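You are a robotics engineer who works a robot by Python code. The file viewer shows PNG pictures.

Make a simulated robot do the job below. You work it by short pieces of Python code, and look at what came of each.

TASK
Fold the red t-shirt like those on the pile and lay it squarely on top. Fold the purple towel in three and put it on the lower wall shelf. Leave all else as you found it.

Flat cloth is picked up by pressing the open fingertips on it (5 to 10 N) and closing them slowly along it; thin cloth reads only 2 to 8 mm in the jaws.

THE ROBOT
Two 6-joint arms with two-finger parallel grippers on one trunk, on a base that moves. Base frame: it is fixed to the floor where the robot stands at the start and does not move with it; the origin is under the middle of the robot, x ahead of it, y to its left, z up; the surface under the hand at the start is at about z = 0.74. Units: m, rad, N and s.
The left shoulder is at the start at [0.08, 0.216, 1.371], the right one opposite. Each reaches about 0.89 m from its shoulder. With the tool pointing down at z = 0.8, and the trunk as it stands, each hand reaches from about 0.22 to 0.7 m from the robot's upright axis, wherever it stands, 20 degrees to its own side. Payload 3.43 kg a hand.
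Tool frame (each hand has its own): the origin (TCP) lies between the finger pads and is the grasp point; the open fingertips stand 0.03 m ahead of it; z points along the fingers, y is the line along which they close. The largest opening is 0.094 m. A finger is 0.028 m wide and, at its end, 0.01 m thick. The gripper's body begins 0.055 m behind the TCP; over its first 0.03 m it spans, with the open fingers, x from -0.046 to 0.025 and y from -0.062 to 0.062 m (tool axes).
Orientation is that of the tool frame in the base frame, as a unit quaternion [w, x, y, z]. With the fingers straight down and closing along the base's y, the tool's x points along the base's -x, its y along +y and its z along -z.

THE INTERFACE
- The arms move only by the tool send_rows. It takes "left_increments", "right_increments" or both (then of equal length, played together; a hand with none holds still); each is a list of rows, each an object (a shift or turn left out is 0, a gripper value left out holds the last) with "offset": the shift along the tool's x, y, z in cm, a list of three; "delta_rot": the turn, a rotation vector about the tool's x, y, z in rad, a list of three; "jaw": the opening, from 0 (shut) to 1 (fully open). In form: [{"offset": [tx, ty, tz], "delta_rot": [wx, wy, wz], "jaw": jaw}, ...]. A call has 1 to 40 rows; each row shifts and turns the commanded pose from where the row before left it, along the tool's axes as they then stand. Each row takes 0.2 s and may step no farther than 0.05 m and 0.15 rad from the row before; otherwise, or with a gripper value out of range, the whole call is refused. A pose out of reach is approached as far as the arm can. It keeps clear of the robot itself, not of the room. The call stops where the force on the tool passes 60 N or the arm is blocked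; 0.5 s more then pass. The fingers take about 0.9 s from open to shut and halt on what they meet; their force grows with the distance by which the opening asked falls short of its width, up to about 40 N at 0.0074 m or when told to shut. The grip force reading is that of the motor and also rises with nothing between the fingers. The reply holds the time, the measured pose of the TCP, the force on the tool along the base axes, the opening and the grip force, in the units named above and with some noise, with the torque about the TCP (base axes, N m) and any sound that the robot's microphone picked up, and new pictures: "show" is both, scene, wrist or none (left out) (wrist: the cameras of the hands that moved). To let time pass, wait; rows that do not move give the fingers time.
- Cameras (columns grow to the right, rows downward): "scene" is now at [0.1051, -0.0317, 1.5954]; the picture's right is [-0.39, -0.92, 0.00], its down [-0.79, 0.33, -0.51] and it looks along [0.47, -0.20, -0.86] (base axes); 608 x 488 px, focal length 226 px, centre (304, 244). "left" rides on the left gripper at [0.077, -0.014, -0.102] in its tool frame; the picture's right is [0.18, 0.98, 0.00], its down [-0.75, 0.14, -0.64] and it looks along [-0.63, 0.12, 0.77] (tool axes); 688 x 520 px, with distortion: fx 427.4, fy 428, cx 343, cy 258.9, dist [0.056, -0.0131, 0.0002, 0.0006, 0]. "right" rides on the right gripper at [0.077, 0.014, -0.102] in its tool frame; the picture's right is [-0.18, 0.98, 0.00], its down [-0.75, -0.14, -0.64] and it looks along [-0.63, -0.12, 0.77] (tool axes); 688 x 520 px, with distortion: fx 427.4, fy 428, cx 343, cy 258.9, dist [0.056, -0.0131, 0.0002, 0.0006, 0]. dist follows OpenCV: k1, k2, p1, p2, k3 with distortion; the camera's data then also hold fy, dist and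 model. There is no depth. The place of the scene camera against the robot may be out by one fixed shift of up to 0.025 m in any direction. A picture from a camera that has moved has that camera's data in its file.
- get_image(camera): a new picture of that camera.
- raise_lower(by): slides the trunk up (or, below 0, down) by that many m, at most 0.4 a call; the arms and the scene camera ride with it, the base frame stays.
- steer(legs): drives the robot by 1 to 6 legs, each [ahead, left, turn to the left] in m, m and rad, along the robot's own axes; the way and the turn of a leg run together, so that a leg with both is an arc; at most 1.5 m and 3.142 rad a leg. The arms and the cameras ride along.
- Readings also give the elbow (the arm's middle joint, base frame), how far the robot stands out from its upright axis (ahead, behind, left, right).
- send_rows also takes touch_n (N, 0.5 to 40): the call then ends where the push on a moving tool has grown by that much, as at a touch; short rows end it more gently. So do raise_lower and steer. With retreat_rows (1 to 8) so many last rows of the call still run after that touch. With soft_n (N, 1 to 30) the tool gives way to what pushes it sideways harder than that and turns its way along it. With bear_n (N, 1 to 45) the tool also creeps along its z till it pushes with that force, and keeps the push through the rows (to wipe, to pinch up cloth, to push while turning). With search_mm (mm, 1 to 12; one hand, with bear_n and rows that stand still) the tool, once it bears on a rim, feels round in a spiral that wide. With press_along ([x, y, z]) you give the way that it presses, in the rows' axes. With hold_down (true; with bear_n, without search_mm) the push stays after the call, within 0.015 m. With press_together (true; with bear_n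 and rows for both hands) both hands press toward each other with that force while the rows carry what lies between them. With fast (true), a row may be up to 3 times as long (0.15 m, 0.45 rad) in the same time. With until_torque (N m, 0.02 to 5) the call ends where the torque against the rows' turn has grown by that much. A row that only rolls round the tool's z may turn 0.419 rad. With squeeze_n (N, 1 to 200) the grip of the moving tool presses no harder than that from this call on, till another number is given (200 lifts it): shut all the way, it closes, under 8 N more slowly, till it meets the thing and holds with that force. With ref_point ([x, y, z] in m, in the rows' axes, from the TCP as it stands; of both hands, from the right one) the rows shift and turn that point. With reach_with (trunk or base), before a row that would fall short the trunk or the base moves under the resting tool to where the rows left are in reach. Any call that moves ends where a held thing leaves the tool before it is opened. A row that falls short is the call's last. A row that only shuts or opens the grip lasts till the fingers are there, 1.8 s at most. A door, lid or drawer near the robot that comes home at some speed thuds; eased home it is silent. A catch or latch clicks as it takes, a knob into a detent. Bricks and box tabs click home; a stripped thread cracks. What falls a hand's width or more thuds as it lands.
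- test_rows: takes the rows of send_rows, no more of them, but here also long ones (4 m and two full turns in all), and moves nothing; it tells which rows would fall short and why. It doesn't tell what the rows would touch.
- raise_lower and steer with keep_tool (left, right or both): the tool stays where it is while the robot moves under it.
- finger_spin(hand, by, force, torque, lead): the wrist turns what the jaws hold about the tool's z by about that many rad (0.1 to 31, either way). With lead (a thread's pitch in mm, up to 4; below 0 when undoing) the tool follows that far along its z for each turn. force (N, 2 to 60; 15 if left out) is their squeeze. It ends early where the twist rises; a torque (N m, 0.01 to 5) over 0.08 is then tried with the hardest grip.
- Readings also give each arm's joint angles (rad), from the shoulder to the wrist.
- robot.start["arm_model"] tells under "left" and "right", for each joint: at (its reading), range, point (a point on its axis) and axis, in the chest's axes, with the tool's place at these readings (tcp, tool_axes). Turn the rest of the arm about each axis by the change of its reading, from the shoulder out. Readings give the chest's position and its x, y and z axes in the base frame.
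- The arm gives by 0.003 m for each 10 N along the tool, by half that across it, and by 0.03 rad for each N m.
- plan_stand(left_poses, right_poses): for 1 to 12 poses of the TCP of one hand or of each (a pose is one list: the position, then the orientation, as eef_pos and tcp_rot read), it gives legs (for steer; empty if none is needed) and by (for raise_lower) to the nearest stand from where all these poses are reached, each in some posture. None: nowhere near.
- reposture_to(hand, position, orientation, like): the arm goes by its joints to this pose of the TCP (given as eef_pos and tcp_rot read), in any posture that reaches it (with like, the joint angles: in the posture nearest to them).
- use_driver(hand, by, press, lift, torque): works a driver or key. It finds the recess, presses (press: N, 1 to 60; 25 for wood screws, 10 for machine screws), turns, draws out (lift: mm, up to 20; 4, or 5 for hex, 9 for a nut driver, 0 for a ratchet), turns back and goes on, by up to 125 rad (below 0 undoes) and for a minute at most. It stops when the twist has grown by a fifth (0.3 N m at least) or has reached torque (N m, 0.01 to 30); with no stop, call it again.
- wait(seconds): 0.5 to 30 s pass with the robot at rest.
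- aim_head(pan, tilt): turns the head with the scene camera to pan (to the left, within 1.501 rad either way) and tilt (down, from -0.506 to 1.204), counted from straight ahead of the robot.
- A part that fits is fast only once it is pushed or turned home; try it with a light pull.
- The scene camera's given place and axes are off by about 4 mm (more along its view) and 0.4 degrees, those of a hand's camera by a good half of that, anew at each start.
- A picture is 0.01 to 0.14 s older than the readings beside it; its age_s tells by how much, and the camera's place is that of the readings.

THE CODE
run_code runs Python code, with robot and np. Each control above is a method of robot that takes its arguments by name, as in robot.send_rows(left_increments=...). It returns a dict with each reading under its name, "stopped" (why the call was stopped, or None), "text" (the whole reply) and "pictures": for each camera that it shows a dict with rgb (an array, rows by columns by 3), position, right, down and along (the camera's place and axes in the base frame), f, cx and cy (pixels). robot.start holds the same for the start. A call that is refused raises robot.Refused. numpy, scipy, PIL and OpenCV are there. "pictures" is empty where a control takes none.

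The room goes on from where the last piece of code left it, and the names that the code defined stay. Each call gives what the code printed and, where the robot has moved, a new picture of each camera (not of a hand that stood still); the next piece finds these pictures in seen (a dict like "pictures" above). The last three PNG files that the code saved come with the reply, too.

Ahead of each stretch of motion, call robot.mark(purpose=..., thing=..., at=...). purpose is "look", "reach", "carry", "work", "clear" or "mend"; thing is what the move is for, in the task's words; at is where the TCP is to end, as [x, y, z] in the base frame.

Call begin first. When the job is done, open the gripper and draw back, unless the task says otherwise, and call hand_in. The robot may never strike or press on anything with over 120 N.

Request:
begin()

```text
The code runs in /workdir/runs/start0.
time_s: 0.0
left_eef_pos: [0.4606, 0.0155, 0.9242]
left_tcp_rot: [0.0, 0.0, 1.0, 0.0]
left_force: [0.0, 0.0, 0.0]
left_moment: [0.0, 0.0, 0.0]
left_finger_gap: 0.094
left_finger_force: 0.1
left_joint angles: [-0.483, 0.251, 0.0, 1.754, 0.0, -2.005, 0.483]
left_elbow: [0.192, 0.157, 1.029]
right_eef_pos: [0.362, -0.44, 0.8519]
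right_tcp_rot: [0.0, 0.0, 1.0, 0.0]
right_force: [0.0, 0.0, 0.0]
right_moment: [0.0, 0.0, 0.0]
right_finger_gap: 0.094
right_finger_force: 0.1
right_joint angles: [0.672, 0.019, 0.0, 1.817, 0.0, -1.836, -0.672]
right_elbow: [0.114, -0.243, 1.01]
trunk travel left (down, up): [-0.703, 0.137]
robot x, y, heading: [0.0023, 0.0018, 0.006]
stands out: [0.51, 0.33, 0.31, 0.5]
chest position: [0.0002, -0.0001, 1.371]
chest axes: [[1.0, 0.0, -0.0002], [0.0, 1.0, 0.0001], [0.0002, -0.0001, 1.0]]
head pan, tilt: [-0.4, 1.03]
at 0 s; pictures: scene, right, left
```

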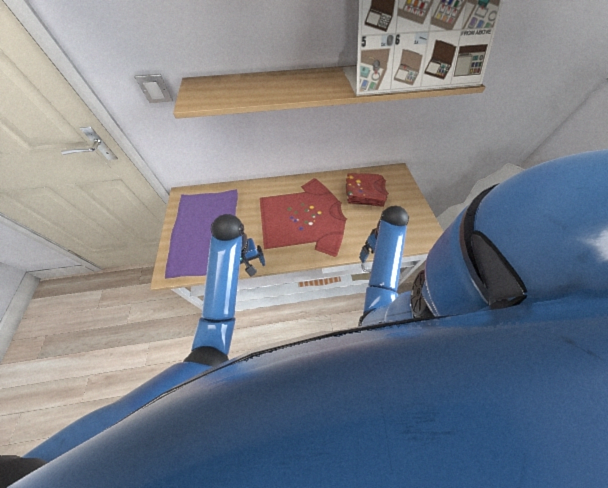

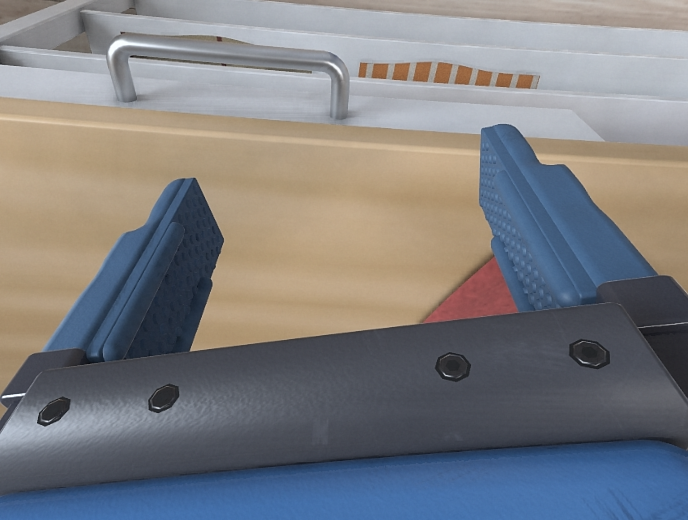

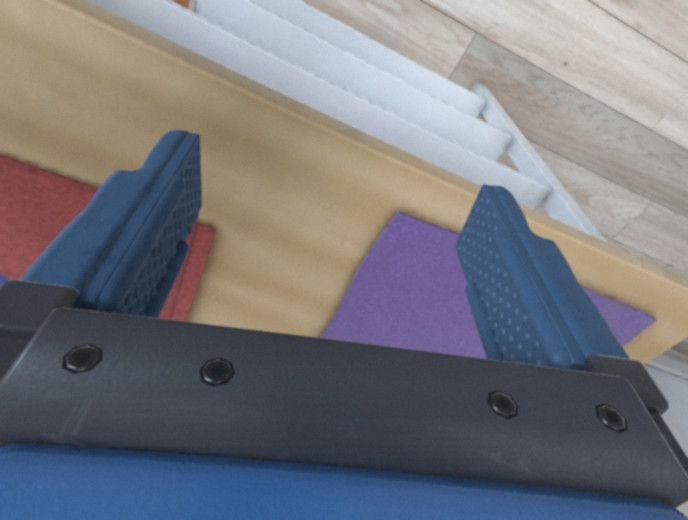

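```python
from PIL import Image
import cv2, json
s=robot.start
print(s.keys())
for k,v in s['pictures'].items():
    print(k,{a:(b if a!='rgb' else b.shape) for a,b in v.items()})
print(json.dumps(s['arm_model'],default=str))
im=s['pictures']['scene']['rgb']
Image.fromarray(im[140:320,130:460]).resize((1650,900),Image.LANCZOS).save('a.png')
```

```text
dict_keys(['stopped', 'text', 'time_s', 'left_eef_pos', 'left_tcp_rot', 'left_force', 'left_moment', 'left_finger_gap', 'left_finger_force', 'left_joint angles', 'left_elbow', 'right_eef_pos', 'right_tcp_rot', 'right_force', 'right_moment', 'right_finger_gap', 'right_finger_force', 'right_joint angles', 'right_elbow', 'trunk travel left (down, up)', 'robot x, y, heading', 'stands out', 'chest position', 'chest axes', 'head pan, tilt', 'pictures', 'arm_model'])
scene {'position': array([ 0.1051, -0.0317,  1.5954]), 'right': array([-0.3889, -0.9213,  0.    ]), 'down': array([-0.7899,  0.3334, -0.5146]), 'along': array([ 0.4741, -0.2001, -0.8574]), 'f': 225.9, 'cx': 304.0, 'cy': 244.0, 'age_s': 0.036, 'rgb': (488, 608, 3)}
right {'position': array([ 0.2852, -0.4256,  0.9537]), 'right': array([ 0.183 ,  0.9831, -0.0011]), 'down': array([ 0.754 , -0.1397,  0.6418]), 'along': array([ 0.6308, -0.1183, -0.7668]), 'f': 427.4, 'cx': 343.0, 'cy': 258.9, 'fy': 428.0, 'dist': array([ 0.056 , -0.0131,  0.0002,  0.0006,  0.    ]), 'model': 'radial', 'age_s': 0.036, 'rgb': (520, 688, 3)}
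left {'position': array([0.3845, 0.0012, 1.0256]), 'right': array([-1.849e-01,  9.828e-01, -5.000e-04]), 'down': array([0.7537, 0.1421, 0.6417]), 'along': array([ 0.6307,  0.1182, -0.767 ]), 'f': 427.4, 'cx': 343.0, 'cy': 258.9, 'fy': 428.0, 'dist': array([ 0.056 , -0.0131,  0.0002,  0.0006,  0.    ]), 'model': 'radial', 'age_s': 0.025, 'rgb': (520, 688, 3)}
{"left": {"at": [-0.48433, 0.25185, 0.0, 1.75318, -0.00035, -2.00503, 0.48415], "range": [[-1.8675, 1.8675], [-1.15192, 2.16421], [0.0, 0.0], [0.03491, 2.56563], [-2.86234, 2.86234], [-2.00713, 2.00713], [-3.00197, 3.00197]], "point": [[0.0797, 0.2157, 0.1021], [0.0798, 0.2157, 0.0002], [0.1037, 0.2031, -0.1051], [0.1915, 0.157, -0.3416], [0.2868, 0.1068, -0.3324], [0.4602, 0.0156, -0.2415], [0.4602, 0.0156, -0.3115]], "axis": [[-0.0002, 0.0001, 1.0], [-0.4656, -0.885, 0.0], [0.0, 0.0, 0.0], [-0.4656, -0.885, 0.0], [-0.8028, 0.4223, -0.4209], [-0.4654, -0.8851, -0.0003], [-0.0003, -0.0002, 1.0]], "slides": [false, false, false, false, false, false, false], "tcp": [0.4602, 0.0157, -0.4465], "tool_axes": [[-1.0, 0.0, -0.0003], [0.0, 1.0, 0.0002], [0.0003, 0.0002, -1.0]]}, "right": {"at": [0.6723, 0.01937, 0.0, 1.81706, 0.0, -1.83626, -0.67282], "range": [[-1.8675, 1.8675], [-1.15192, 2.16421], [0.0, 0.0], [0.03491, 2.56563], [-2.86234, 2.86234], [-2.00713, 2.00713], [-3.00197, 3.00197]], "point": [[0.0797, -0.2155, 0.1021], [0.0798, -0.2155, 0.0002], [0.0814, -0.2168, -0.1085], [0.1143, -0.243, -0.3614], [0.1986, -0.3101, -0.3704], [0.3616, -0.4399, -0.3137], [0.3616, -0.4399, -0.3837]], "axis": [[0.0002, -0.0001, -1.0], [-0.6228, -0.7824, 0.0], [0.0, 0.0, 0.0], [-0.6228, -0.7824, 0.0], [0.7549, -0.6009, 0.2627], [-0.6228, -0.7824, -0.0001], [0.0003, -0.0002, -1.0]], "slides": [false, false, false, false, false, false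, false], "tcp": [0.3617, -0.4399, -0.5187], "tool_axes": [[-1.0, -0.0005, -0.0003], [-0.0005, 1.0, -0.0002], [0.0003, -0.0002, -1.0]]}}
at 0 s; pictures: a.png
```

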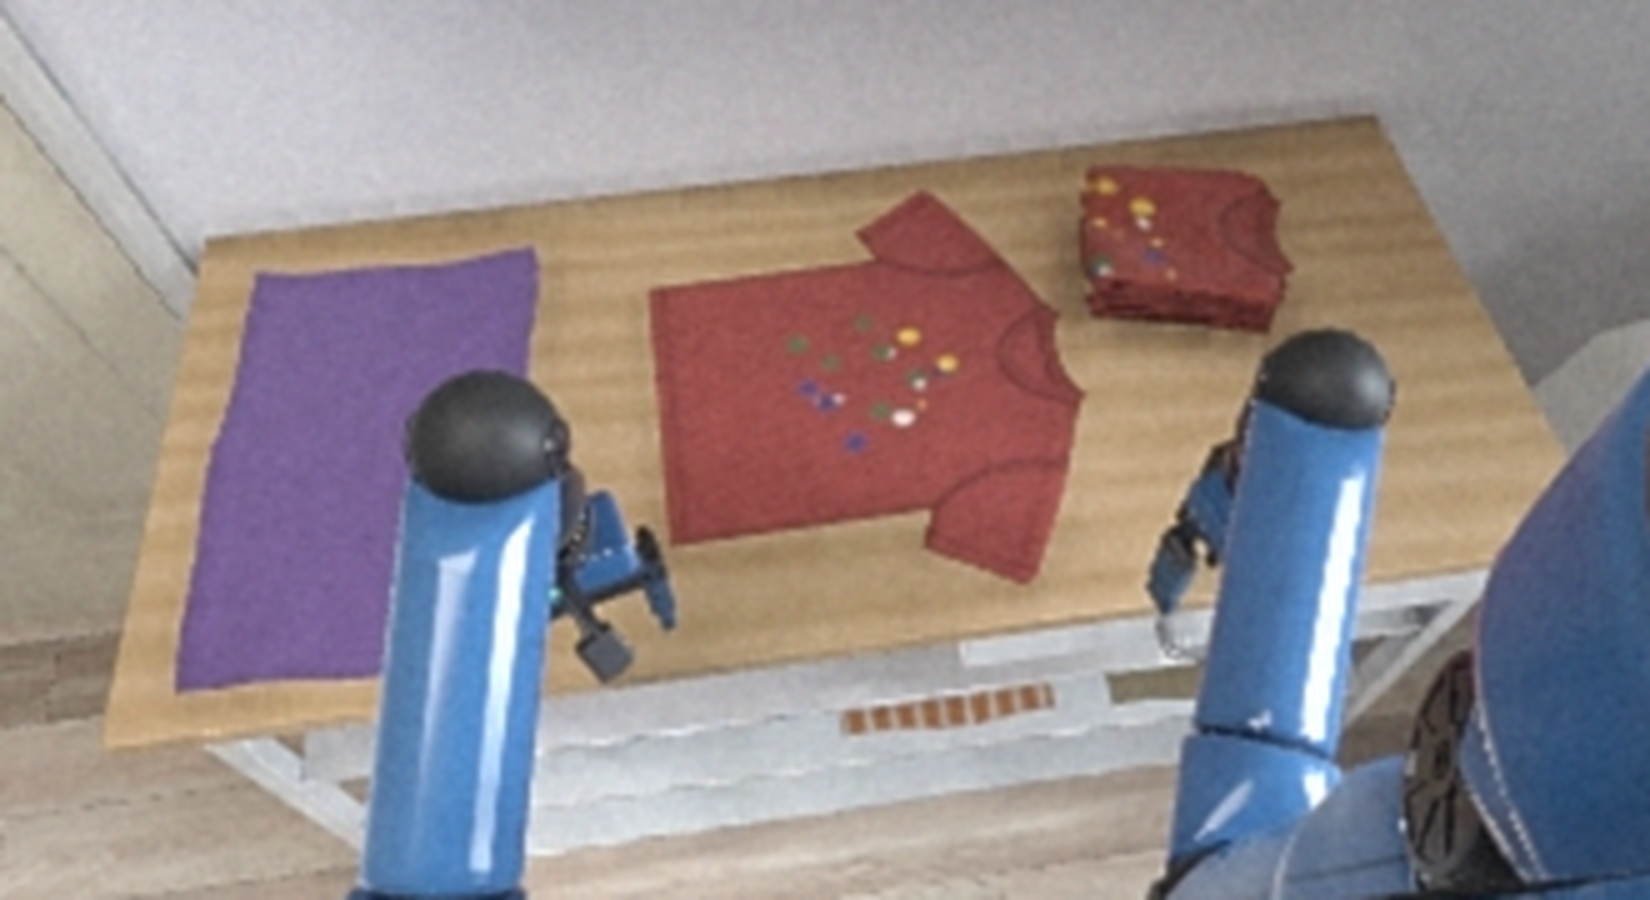

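```python
from scipy.spatial.transform import Rotation as Rot
def grab(cam,n=1):
    acc=None
    for i in range(n):
        r=robot.get_image(camera=cam)
        p=r['pictures'][cam] if 'pictures' in r else r
        acc=p['rgb'].astype(float) if acc is None else acc+p['rgb']
    p=dict(p); p['rgb']=(acc/n).clip(0,255).astype(np.uint8); return p
def proj(p,P):
    P=np.asarray(P,float); d=P-p['position']
    z=d@p['along']; x=(d@p['right'])/z; y=(d@p['down'])/z
    if 'dist' in p:
        k1,k2,p1,p2,k3=p['dist']; r2=x*x+y*y; g=1+k1*r2+k2*r2*r2+k3*r2**3
        x,y=x*g+2*p1*x*y+p2*(r2+2*x*x), y*g+p1*(r2+2*y*y)+2*p2*x*y
        x=np.where((r2>2.5),1e3,x)
    u=p['f']*x+p['cx']; v=p.get('fy',p['f'])*y+p['cy']
    u=np.where(z>0,u,-1e4)
    return np.stack([u,v],-1)
def ray(p,u,v):
    x=(u-p['cx'])/p['f']; y=(v-p['cy'])/p.get('fy',p['f'])
    if 'dist' in p:
        K=np.array([[p['f'],0,p['cx']],[0,p['fy'],p['cy']],[0,0,1]])
        x,y=cv2.undistortPoints(np.array([[[u,v]]],float),K,np.array(p['dist']))[0,0]
    d=p['along']+x*p['right']+y*p['down']; return d/np.linalg.norm(d)
def hit(p,u,v,z=0.74):
    d=ray(p,u,v); return p['position']+d*(z-p['position'][2])/d[2]
def topview(p,xr,yr,z=0.74,res=0.001,grid=0.05):
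    xs=np.arange(xr[1],xr[0],-res); ys=np.arange(yr[1],yr[0],-res)
    X,Y=np.meshgrid(xs,ys,indexing='ij')
    uv=proj(p,np.stack([X,Y,np.full_like(X,z)],-1)).astype(np.float32)
    o=cv2.remap(p['rgb'],uv[...,0],uv[...,1],cv2.INTER_CUBIC).copy()
    if grid:
        for x in np.arange(np.ceil(xr[0]/grid)*grid,xr[1],grid):
            r=int(round((xr[1]-x)/res)); 
            cv2.putText(o,'%.2f'%x,(2,r+4),0,0.4,(255,255,0),1)
            for y in np.arange(np.ceil(yr[0]/grid)*grid,yr[1],grid):
                c=int(round((yr[1]-y)/res)); cv2.drawMarker(o,(c,r),(0,255,255),cv2.MARKER_CROSS,5,1)
        for y in np.arange(np.ceil(yr[0]/grid)*grid,yr[1],grid):
            c=int(round((yr[1]-y)/res)); cv2.putText(o,'%.2f'%y,(c-16,12),0,0.4,(255,255,0),1)
    return o
def save(a,n): Image.fromarray(a).save(n)
r=robot.get_image(camera='scene'); print(r.keys())
S0=grab('scene',12)
save(topview(S0,(0.1,1.1),(-0.9,0.5)),'a.png')
Image.fromarray(S0['rgb'][160:220,330:410]).resize((1200,900),Image.BICUBIC).save('b.png')
Image.fromarray(S0['rgb']).resize((1216,976),Image.BICUBIC).save('c.png')
```

```text
dict_keys(['stopped', 'text', 'taken', 'pictures'])
at 0 s; pictures: a.png, b.png, c.png
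```

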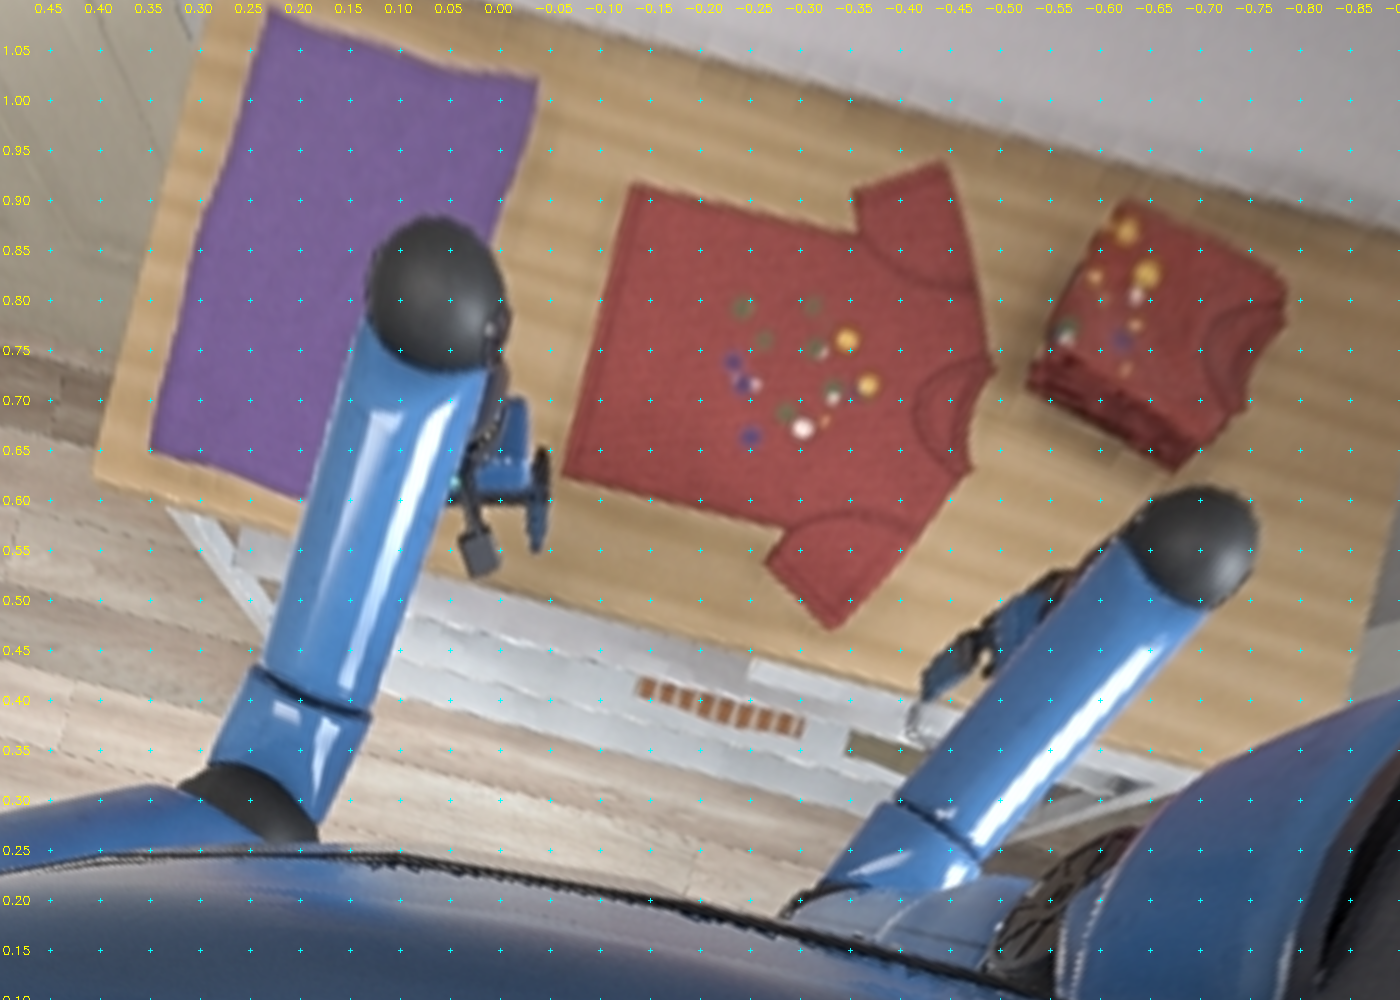

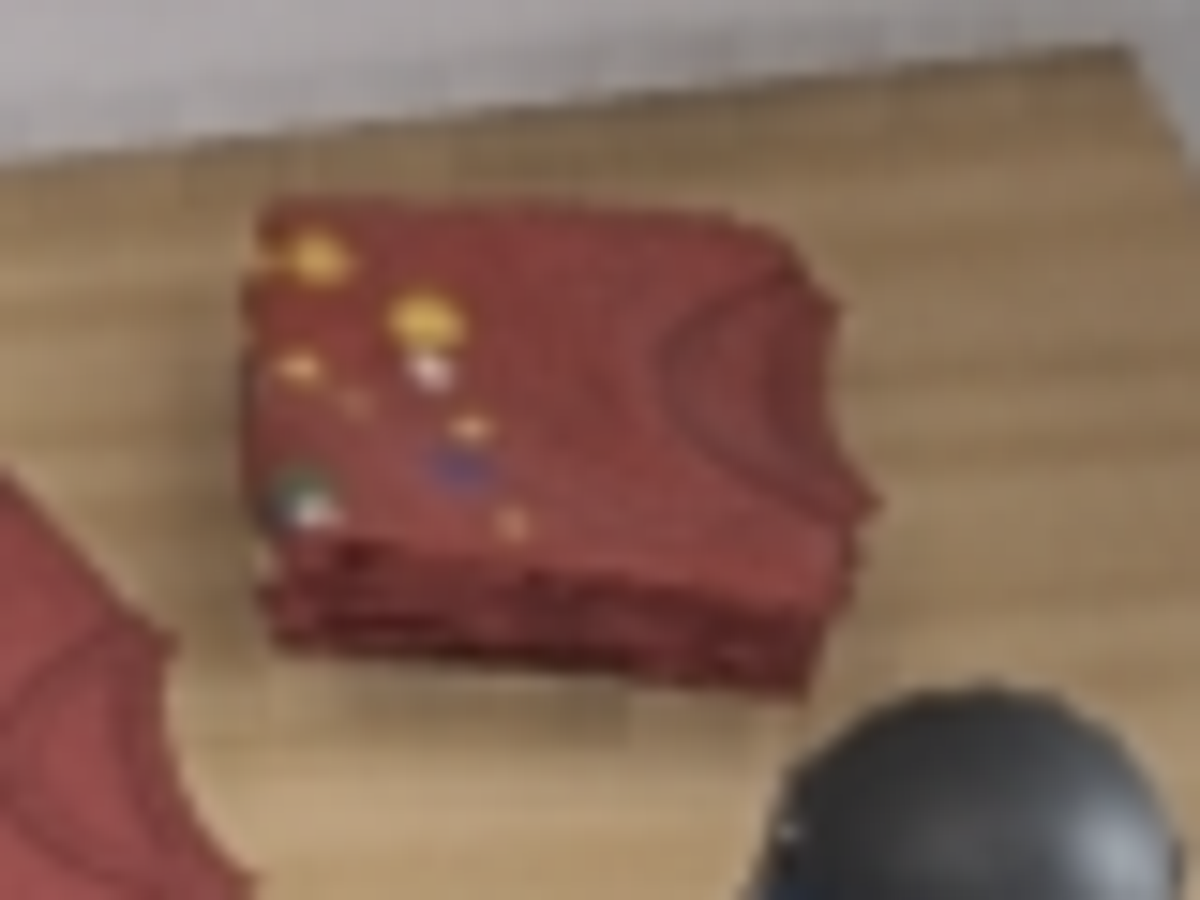

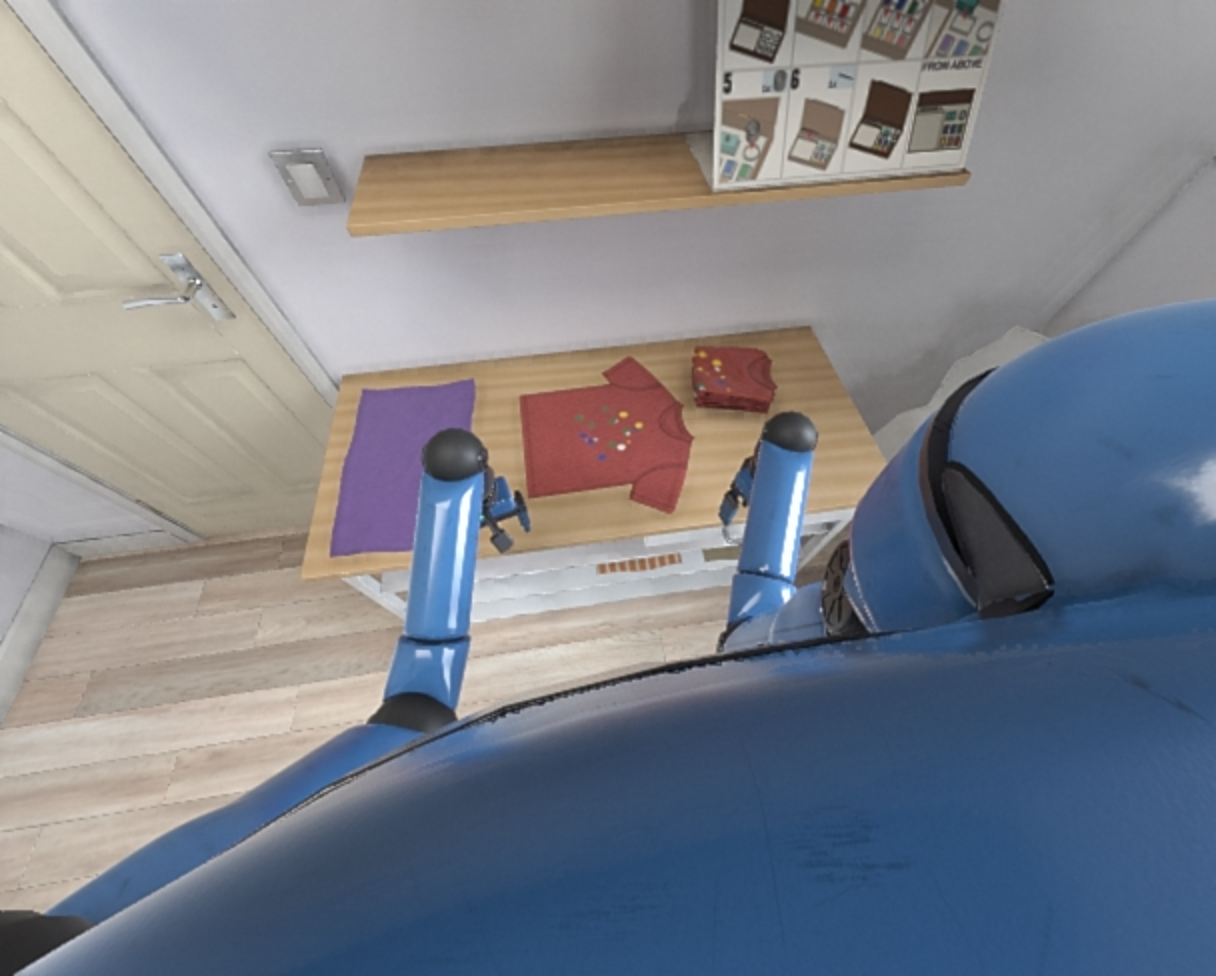

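```python
for n,(u,v) in dict(BL=(171,187.6),BR=(404.8,162.8),FL=(150.8,288.8),F2=(322,268.7),F3=(420,254.6)).items(): print(n,hit(S0,u,v).round(3))
BL=hit(S0,171,187.6);BR=hit(S0,404.8,162.8)
ev=(BL-BR);ev/=np.linalg.norm(ev); eu=np.array([ev[1],-ev[0],0]); th=np.arctan2(eu[1],eu[0]); print(np.degrees(th),eu,ev, BL@eu, hit(S0,150.8,288.8)@eu)
def hitu(p,u,v,U):
    d=ray(p,u,v); return p['position']+d*(U-p['position']@eu)/(d@eu)
for U in (1.06,1.08,1.10):
    a=hitu(S0,182.5,77.5,U); b=hitu(S0,340,66.5,U); print(U,a@ev,a[2],b@ev,b[2])
    for uv in [(174,113),(484.5,85.5),(356,97)]:
        c=hit(S0,*uv,z=a[2]); print('   ',c@eu,c@ev)
L0=grab('left',4);R0=grab('right',4)
save(topview(L0,(0.4,0.9),(-0.3,0.5)),'a.png')
save(topview(R0,(0.3,0.7),(-0.7,-0.2)),'b.png')
print(robot.plan_stand(left_poses=[[0.86,-0.13,0.77,0,0,1,0]],right_poses=[[0.80,-0.46,0.77,0,0,1,0]]))
```

```text
BL [1.162 0.272 0.74 ]
BR [ 0.849 -0.962  0.74 ]
FL [0.623 0.406 0.74 ]
F2 [ 0.439 -0.254  0.74 ]
F3 [ 0.335 -0.67   0.74 ]
-14.230481253858317 [ 0.96931471 -0.24582309  0.        ] [0.24582309 0.96931471 0.        ] 1.0590022470634088 0.5043576737886313
1.06 0.2762306179471436 1.2212576111474267 -0.28263337480725254 1.2212572850764807
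    0.8371474789756255 0.2740269718708457
    0.8508239929403408 -0.7269354465509567
    0.8440640174939423 -0.28337000413085467
1.08 0.282146903187548 1.2133836845869388 -0.28847853164708004 1.2133833516537424
    0.8524574881148014 0.27989688079066455
    0.8664218279708622 -0.7421310592274285
    0.8595195870346355 -0.28923066353165666
1.1 0.28806318842795237 1.205509758026451 -0.2943236884869075 1.2055094182310044
    0.8677674972539768 0.2857667897104832
    0.8820196630013832 -0.7573266719038998
    0.8749751565753282 -0.29509132293245854
{'stopped': None, 'text': 'legs: None\nby: None', 'legs': None, 'by': None, 'pictures': {}}
at 0 s; pictures: scene, a.png, b.png
```

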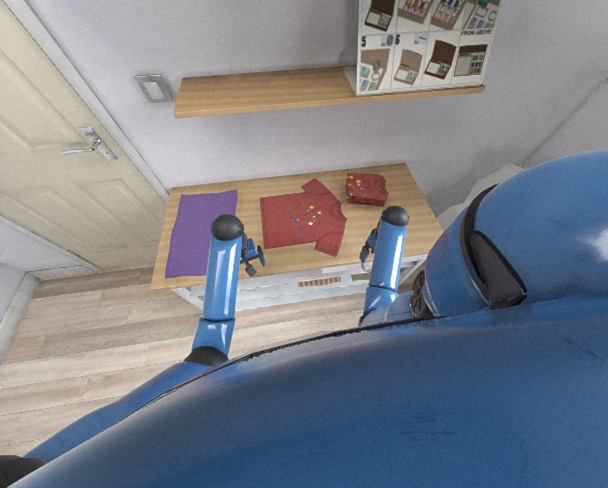

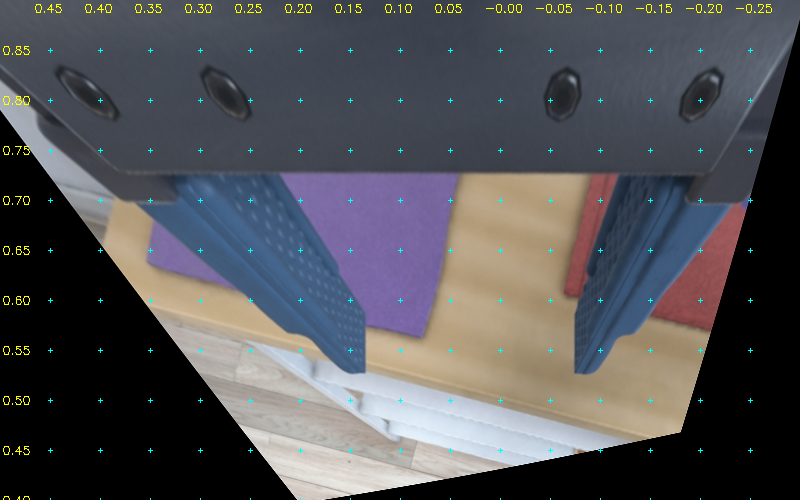

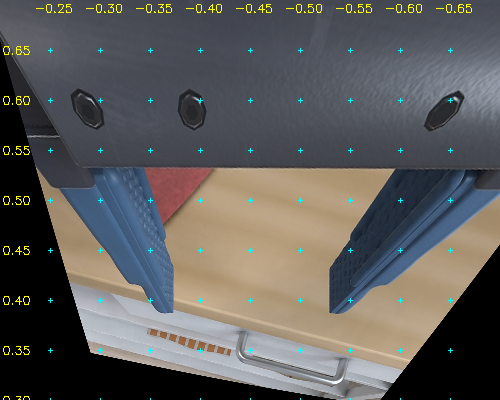

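```python
def W(u,v,z): return eu*u+ev*v+np.array([0,0,z])
def UV(p): p=np.asarray(p); return np.array([p[:3]@eu,p[:3]@ev,p[2]])
Rdown=Rot.from_quat([0,1,0,0])
def ori(yaw=0,tilt=0,side=0):
    # yaw: about the vertical (table frame); tilt: fingers lean away from robot; side: fingers lean to the left
    return Rot.from_euler('z',th)*Rot.from_euler('x',np.radians(side))*Rot.from_euler('y',-np.radians(tilt))*Rot.from_euler('z',np.radians(yaw))*Rdown
def wq(R): q=R.as_quat(); return [float(q[3]),float(q[0]),float(q[1]),float(q[2])]
def pose(u,v,z,R): return [float(a) for a in W(u,v,z)]+wq(R)
for tilt in (0,20,35):
  for U in (0.7,0.8,0.85,0.9,0.95,1.0):
    r=robot.plan_stand(left_poses=[pose(U,0.1,0.77,ori(0,tilt))],right_poses=[pose(U,-0.22,0.77,ori(0,tilt))])
    print(tilt,U,r['legs'],r['by'])
```

```text
0 0.7 [[0.15, -0.075, 0.0], [0.0, 0.0, -0.262]] -0.1
0 0.8 [[0.15, -0.225, 0.0], [0.0, 0.0, -0.262]] -0.2
0 0.85 None None
0 0.9 None None
0 0.95 None None
0 1.0 None None
20 0.7 [[0.15, -0.075, 0.0]] -0.1
20 0.8 [[0.15, -0.075, 0.0], [0.0, 0.0, -0.262]] -0.2
20 0.85 [[0.15, -0.15, 0.0], [0.0, 0.0, -0.262]] -0.3
20 0.9 [[0.15, -0.225, 0.0], [0.0, 0.0, -0.262]] -0.4
20 0.95 None None
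20 1.0 None None
35 0.7 [[0.075, -0.075, 0.0]] -0.2
35 0.8 [[0.15, -0.15, 0.0]] -0.2
35 0.85 [[0.15, -0.15, 0.0]] -0.3
35 0.9 [[0.15, -0.075, 0.0], [0.0, 0.0, -0.262]] -0.4
35 0.95 [[0.15, -0.225, 0.0], [0.0, 0.0, -0.262]] -0.4
35 1.0 None None
at 0 s; pictures: scene
```

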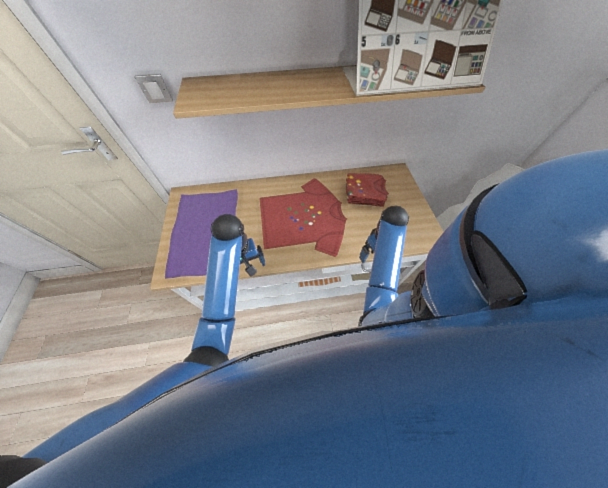

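```python
from scipy.optimize import least_squares
AM=robot.start['arm_model']
def fk(hand,q):
    m=AM[hand]; R=np.eye(3); t=np.zeros(3); pts=[]
    for i in range(7):
        a=np.array(m['axis'][i]); p=np.array(m['point'][i]); pts.append(R@p+t)
        if np.linalg.norm(a)<0.5: continue
        Ri=Rot.from_rotvec(a/np.linalg.norm(a)*(q[i]-m['at'][i])).as_matrix()
        t=R@(p-Ri@p)+t; R=R@Ri
    return R@np.array(m['tcp'])+t, R@np.array(m['tool_axes']).T, pts
IDX=[0,1,3,4,5,6]
def ik(hand,P,R,stand,q0=None):
    # stand: (u,v,heading against the table [deg], chest z)
    Rc=Rot.from_euler('z',th+np.radians(stand[2])); c=W(stand[0],stand[1],stand[3])
    Pl=Rc.inv().apply(P-c); Rl=(Rc.inv()*R).as_matrix()
    rg=np.array(AM[hand]['range'])[IDX]
    x0=np.clip(np.array(AM[hand]['at'] if q0 is None else q0)[IDX],rg[:,0]+1e-3,rg[:,1]-1e-3)
    def full(x): q=np.zeros(7); q[IDX]=x; return q
    def f(x):
        p,Rm,_=fk(hand,full(x)); return np.r_[p-Pl,0.2*Rot.from_matrix(Rm@Rl.T).as_rotvec()]
    s=least_squares(f,x0,bounds=(rg[:,0],rg[:,1]),max_nfev=60)
    q=full(s.x); pts=[UV(Rc.apply(p)+c) for p in fk(hand,q)[2]]
    return q,np.linalg.norm(s.fun),pts
for cz in (1.37,1.30,1.25,1.2,1.15,1.1):
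  for z in (0.77,0.87):
    ok=[U for U in np.arange(0.44,1.0,0.02) if ik('right',W(U,-0.2,z),ori(0,0),(0.2,-0.05,0,cz))[1]<1e-3]
    print(cz,z,np.round([min(ok),max(ok)],2))
def cb(x,y): return (330+(x+.5)/15-.5,160+(y+.5)/15-.5)
b1=hit(S0,*cb(275,650)); b2=hit(S0,*cb(805,697)); print(UV(b1),UV(b2),np.linalg.norm(b1-b2))
for h in (0.03,0.04,0.05,0.06):
    print(h,[UV(hit(S0,*cb(*a),z=0.74+h))[:2].round(3) for a in [(262,203),(780,228),(850,605),(270,535),(838,305),(880,503)]])
for v0 in (0.0,0.1,-0.1,-0.2):
  for U in (0.82,0.84,0.86,0.88):
    r=robot.plan_stand(right_poses=[pose(U,-0.2+v0,0.77,ori(0,0))])
    l=r['legs']; print(v0,U,l,r['by'], None if not l else UV([l[0][0],l[0][1],0]).round(3))
```

```text
1.37 0.77 [0.44 0.82]
1.37 0.87 [0.44 0.88]
1.3 0.77 [0.44 0.86]
1.3 0.87 [0.74 0.92]
1.25 0.77 [0.44 0.9 ]
1.25 0.87 [0.82 0.92]
1.2 0.77 [0.74 0.92]
1.2 0.87 [0.88 0.94]
1.15 0.77 [0.82 0.92]
1.15 0.87 [0.9  0.94]
1.1 0.77 [0.88 0.94]
1.1 0.87 [0.94 0.96]
[ 0.81963687 -0.33294081  0.74      ] [ 0.77389557 -0.4995146   0.74      ] 0.1727399651498318
0.03 [array([ 0.995, -0.368]), array([ 0.956, -0.543]), array([ 0.785, -0.509]), array([ 0.843, -0.332]), array([ 0.916, -0.551]), array([ 0.826, -0.534])]
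0.04 [array([ 0.984, -0.364]), array([ 0.945, -0.537]), array([ 0.777, -0.503]), array([ 0.834, -0.328]), array([ 0.907, -0.544]), array([ 0.818, -0.527])]
0.05 [array([ 0.973, -0.359]), array([ 0.935, -0.53 ]), array([ 0.769, -0.497]), array([ 0.825, -0.324]), array([ 0.897, -0.537]), array([ 0.809, -0.521])]
0.06 [array([ 0.963, -0.355]), array([ 0.925, -0.524]), array([ 0.761, -0.491]), array([ 0.816, -0.32 ]), array([ 0.887, -0.531]), array([ 0.8  , -0.514])]
0.0 0.82 [[0.15, -0.15, 0.0]] -0.2 [ 0.182 -0.109  0.   ]
0.0 0.84 [[0.15, -0.15, 0.0], [0.0, 0.0, 0.524]] -0.1 [ 0.182 -0.109  0.   ]
0.0 0.86 [[0.15, -0.075, 0.0], [0.0, 0.0, 0.262]] -0.2 [ 0.164 -0.036  0.   ]
0.0 0.88 [[0.15, -0.075, 0.0], [0.0, 0.0, 0.524]] -0.2 [ 0.164 -0.036  0.   ]
0.1 0.82 [[0.225, 0.075, 0.0], [0.0, 0.0, 0.262]] -0.1 [0.2   0.128 0.   ]
0.1 0.84 [[0.225, 0.075, 0.0]] -0.2 [0.2   0.128 0.   ]
0.1 0.86 [[0.225, 0.075, 0.0]] -0.2 [0.2   0.128 0.   ]
0.1 0.88 [[0.225, 0.075, 0.0], [0.0, 0.0, 0.262]] -0.2 [0.2   0.128 0.   ]
-0.1 0.82 [[0.15, -0.15, 0.0], [0.0, 0.0, 0.262]] -0.1 [ 0.182 -0.109  0.   ]
-0.1 0.84 [[0.15, -0.225, 0.0]] -0.2 [ 0.201 -0.181  0.   ]
-0.1 0.86 [[0.15, -0.075, 0.0], [0.0, 0.0, 0.524]] -0.2 [ 0.164 -0.036  0.   ]
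-0.1 0.88 [[0.15, -0.15, 0.0], [0.0, 0.0, 0.262]] -0.2 [ 0.182 -0.109  0.   ]
-0.2 0.82 [[0.15, -0.15, 0.0]] -0.2 [ 0.182 -0.109  0.   ]
-0.2 0.84 [[0.15, -0.225, 0.0]] -0.2 [ 0.201 -0.181  0.   ]
-0.2 0.86 [[0.15, -0.15, 0.0], [0.0, 0.0, 0.262]] -0.2 [ 0.182 -0.109  0.   ]
-0.2 0.88 [[0.15, -0.15, 0.0], [0.0, 0.0, 0.524]] -0.2 [ 0.182 -0.109  0.   ]
at 0 s; pictures: scene
```

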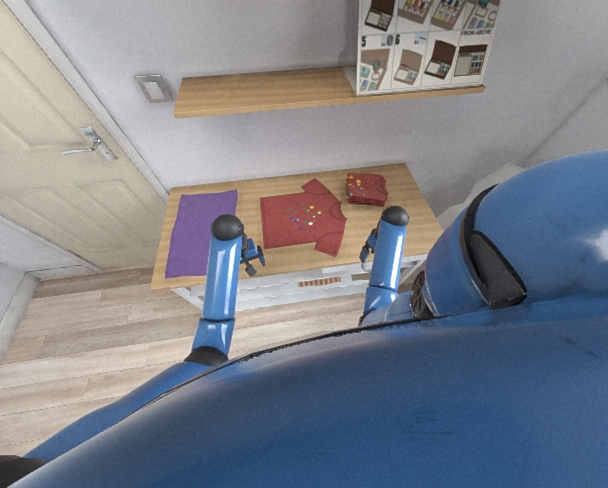

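```python
robot.mark(purpose="look",thing="wall shelves and table",at=[0.46,0.016,0.924])
r=robot.aim_head(pan=0.0,tilt=0.62)
print(r['text'])
S1=grab('scene',12)
Image.fromarray(S1['rgb']).resize((1216,976),Image.BICUBIC).save('c.png')
save(topview(S1,(0.3,1.2),(-0.9,0.5)),'a.png')
```

```text
time_s: 1.3
left_eef_pos: [0.4606, 0.0156, 0.9242]
left_tcp_rot: [0.0, 0.0, 1.0, 0.0]
left_force: [-0.1, 0.0, 0.1]
left_moment: [0.01, -0.01, 0.0]
left_finger_gap: 0.094
left_finger_force: 0.1
left_joint angles: [-0.483, 0.251, 0.0, 1.754, 0.0, -2.005, 0.483]
left_elbow: [0.192, 0.157, 1.029]
right_eef_pos: [0.362, -0.44, 0.8519]
right_tcp_rot: [0.0, 0.0, 1.0, 0.0]
right_force: [0.0, 0.0, 0.1]
right_moment: [0.0, 0.01, -0.01]
right_finger_gap: 0.094
right_finger_force: 0.0
right_joint angles: [0.672, 0.019, 0.0, 1.817, 0.0, -1.836, -0.672]
right_elbow: [0.114, -0.243, 1.01]
trunk travel left (down, up): [-0.703, 0.137]
robot x, y, heading: [0.0023, 0.0018, 0.006]
stands out: [0.51, 0.33, 0.31, 0.5]
chest position: [0.0003, -0.0001, 1.371]
chest axes: [[1.0, 0.0, -0.0002], [0.0, 1.0, 0.0], [0.0002, 0.0, 1.0]]
head pan, tilt: [0.0, 0.621]
at 1 s; pictures: scene, c.png, a.png
```

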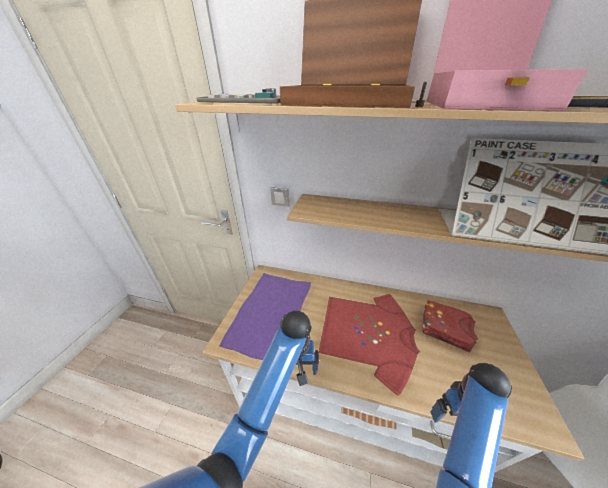

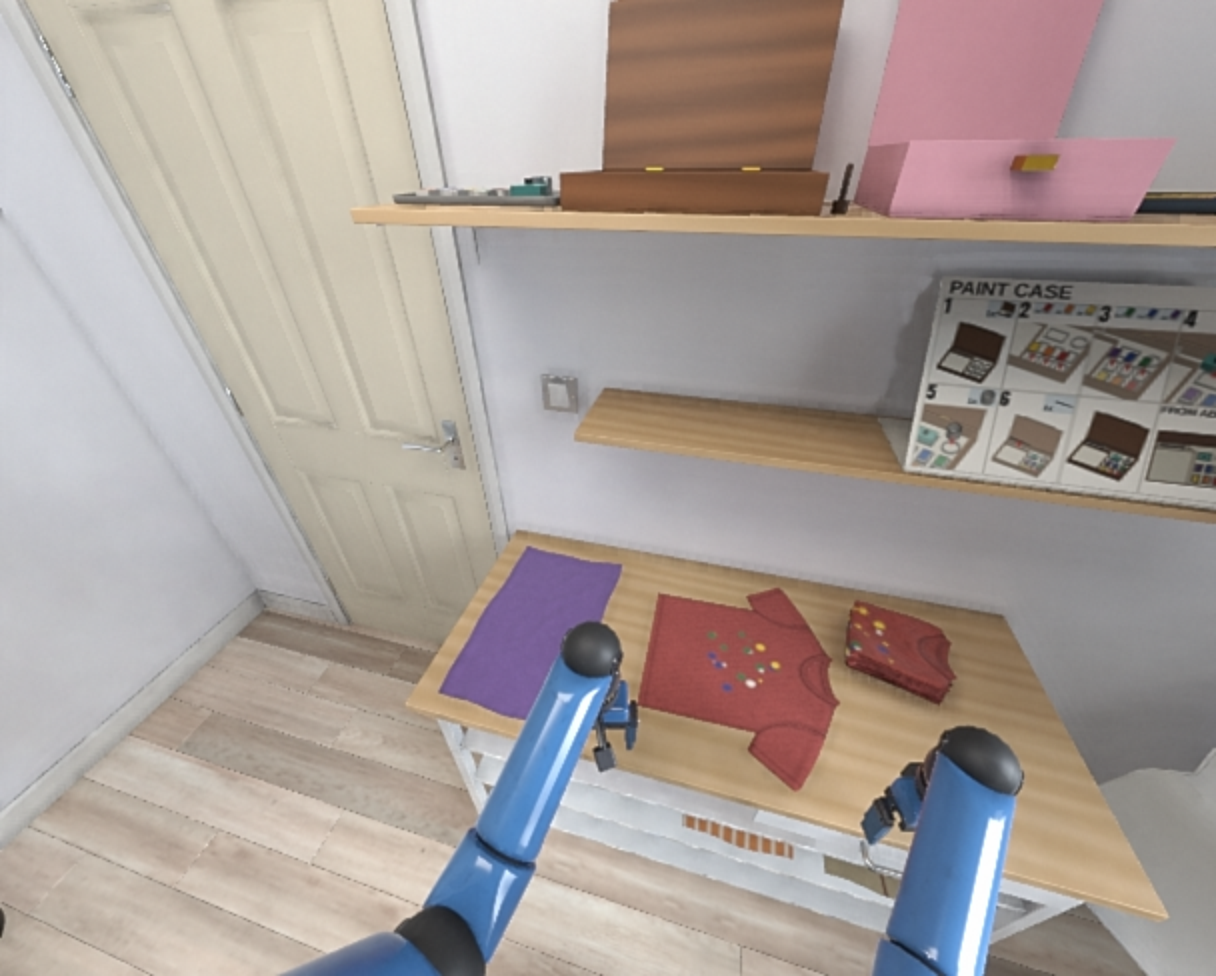

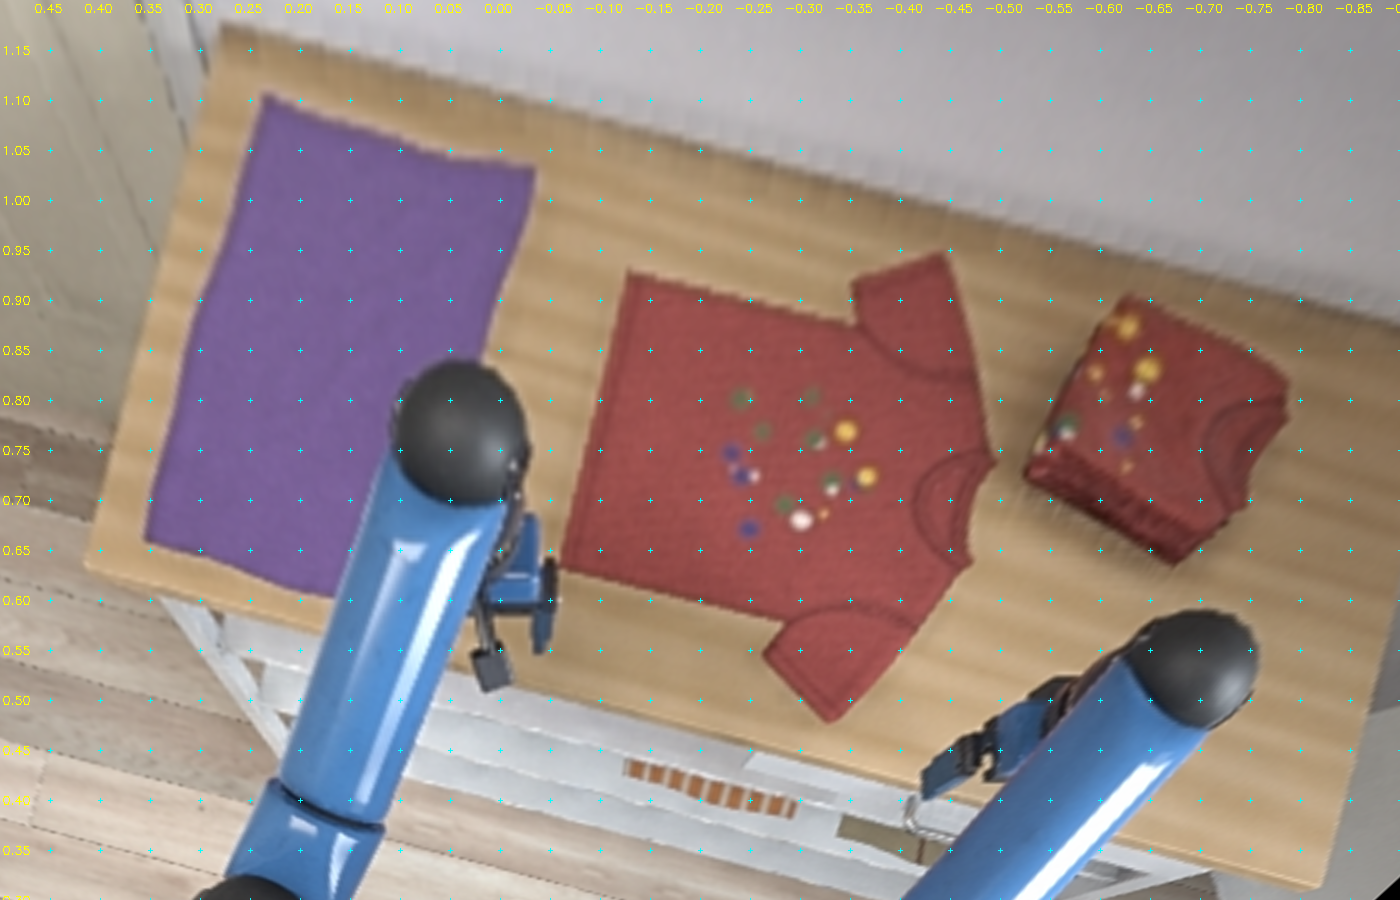

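```python
def base_now(r):
    c=np.array(r['chest position']); ax=np.array(r['chest axes'])
    return c, np.arctan2(ax[0][1],ax[0][0])
def leg_to(r,u,v,hd=0):
    c,h=base_now(r); d=Rot.from_euler('z',-h).apply(W(u,v,0)-np.r_[c[:2],0])[:2]; ph=th+np.radians(hd)-h
    if abs(ph)>1e-3:
        V=np.array([[np.sin(ph),-(1-np.cos(ph))],[1-np.cos(ph),np.sin(ph)]])/ph; d=np.linalg.solve(V,d)
    return [float(d[0]),float(d[1]),float(ph)]
def show(r):
    print('t',r['time_s'],'stopped',r['stopped'])
    for h in ('left','right'):
        print(h,UV(r[h+'_eef_pos']).round(4),'F',r[h+'_force'],'gap',r[h+'_finger_gap'],r[h+'_finger_force'],'q',r[h+'_joint angles'])
    c,h=base_now(r); print('chest',UV(c).round(4),'hd',round(np.degrees(h-th),2),r['stands out'])
    ex=[l for l in r['text'].split('\n') if not l.startswith(('time_s','left_','right_','trunk travel','robot x','stands out','chest','head pan'))]
    if ex: print(ex)
cur=r
leg=leg_to(cur,0.185,-0.09); print(leg)
robot.mark(purpose="reach",thing="red t-shirt",at=[float(a) for a in W(0.645,-0.075,0.924)])
cur=robot.steer(legs=[leg]); show(cur); print(cur['robot x, y, heading'])
S2=grab('scene',12); L2=grab('left',4); R2=grab('right',4)
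def tv(p,ur,vr,z=0.74,res=0.001,grid=0.05):
    q=dict(p)
    M=np.array([eu,ev,[0,0,1]])
    for k in ('position','right','down','along'): q[k]=M@np.array(p[k])
    return topview(q,ur,vr,z,res,grid)
save(tv(S2,(0.42,1.1),(-0.75,0.6)),'a.png')
save(tv(L2,(0.42,1.1),(-0.5,0.4)),'b.png')
save(tv(R2,(0.42,0.9),(-0.8,-0.2)),'c.png')
```

```text
[0.17256054381181588, -0.11244875032449778, -0.24836875202315864]
t 3.5 stopped None
left [ 0.6439 -0.0753  0.9249] F [0.8, -0.4, 1.0] gap 0.094 0.1 q [-0.483, 0.251, 0.0, 1.754, 0.0, -2.005, 0.483]
right [ 0.5447 -0.5308  0.8529] F [0.9, -1.3, 1.6] gap 0.094 0.0 q [0.672, 0.019, 0.0, 1.817, 0.0, -1.836, -0.674]
chest [ 0.1829 -0.0899  1.3711] hd -0.09 [0.51, 0.35, 0.36, 0.5]
[0.1553, -0.1327, -0.25]
at 4 s; pictures: scene, right, left, a.png, b.png, c.png
```

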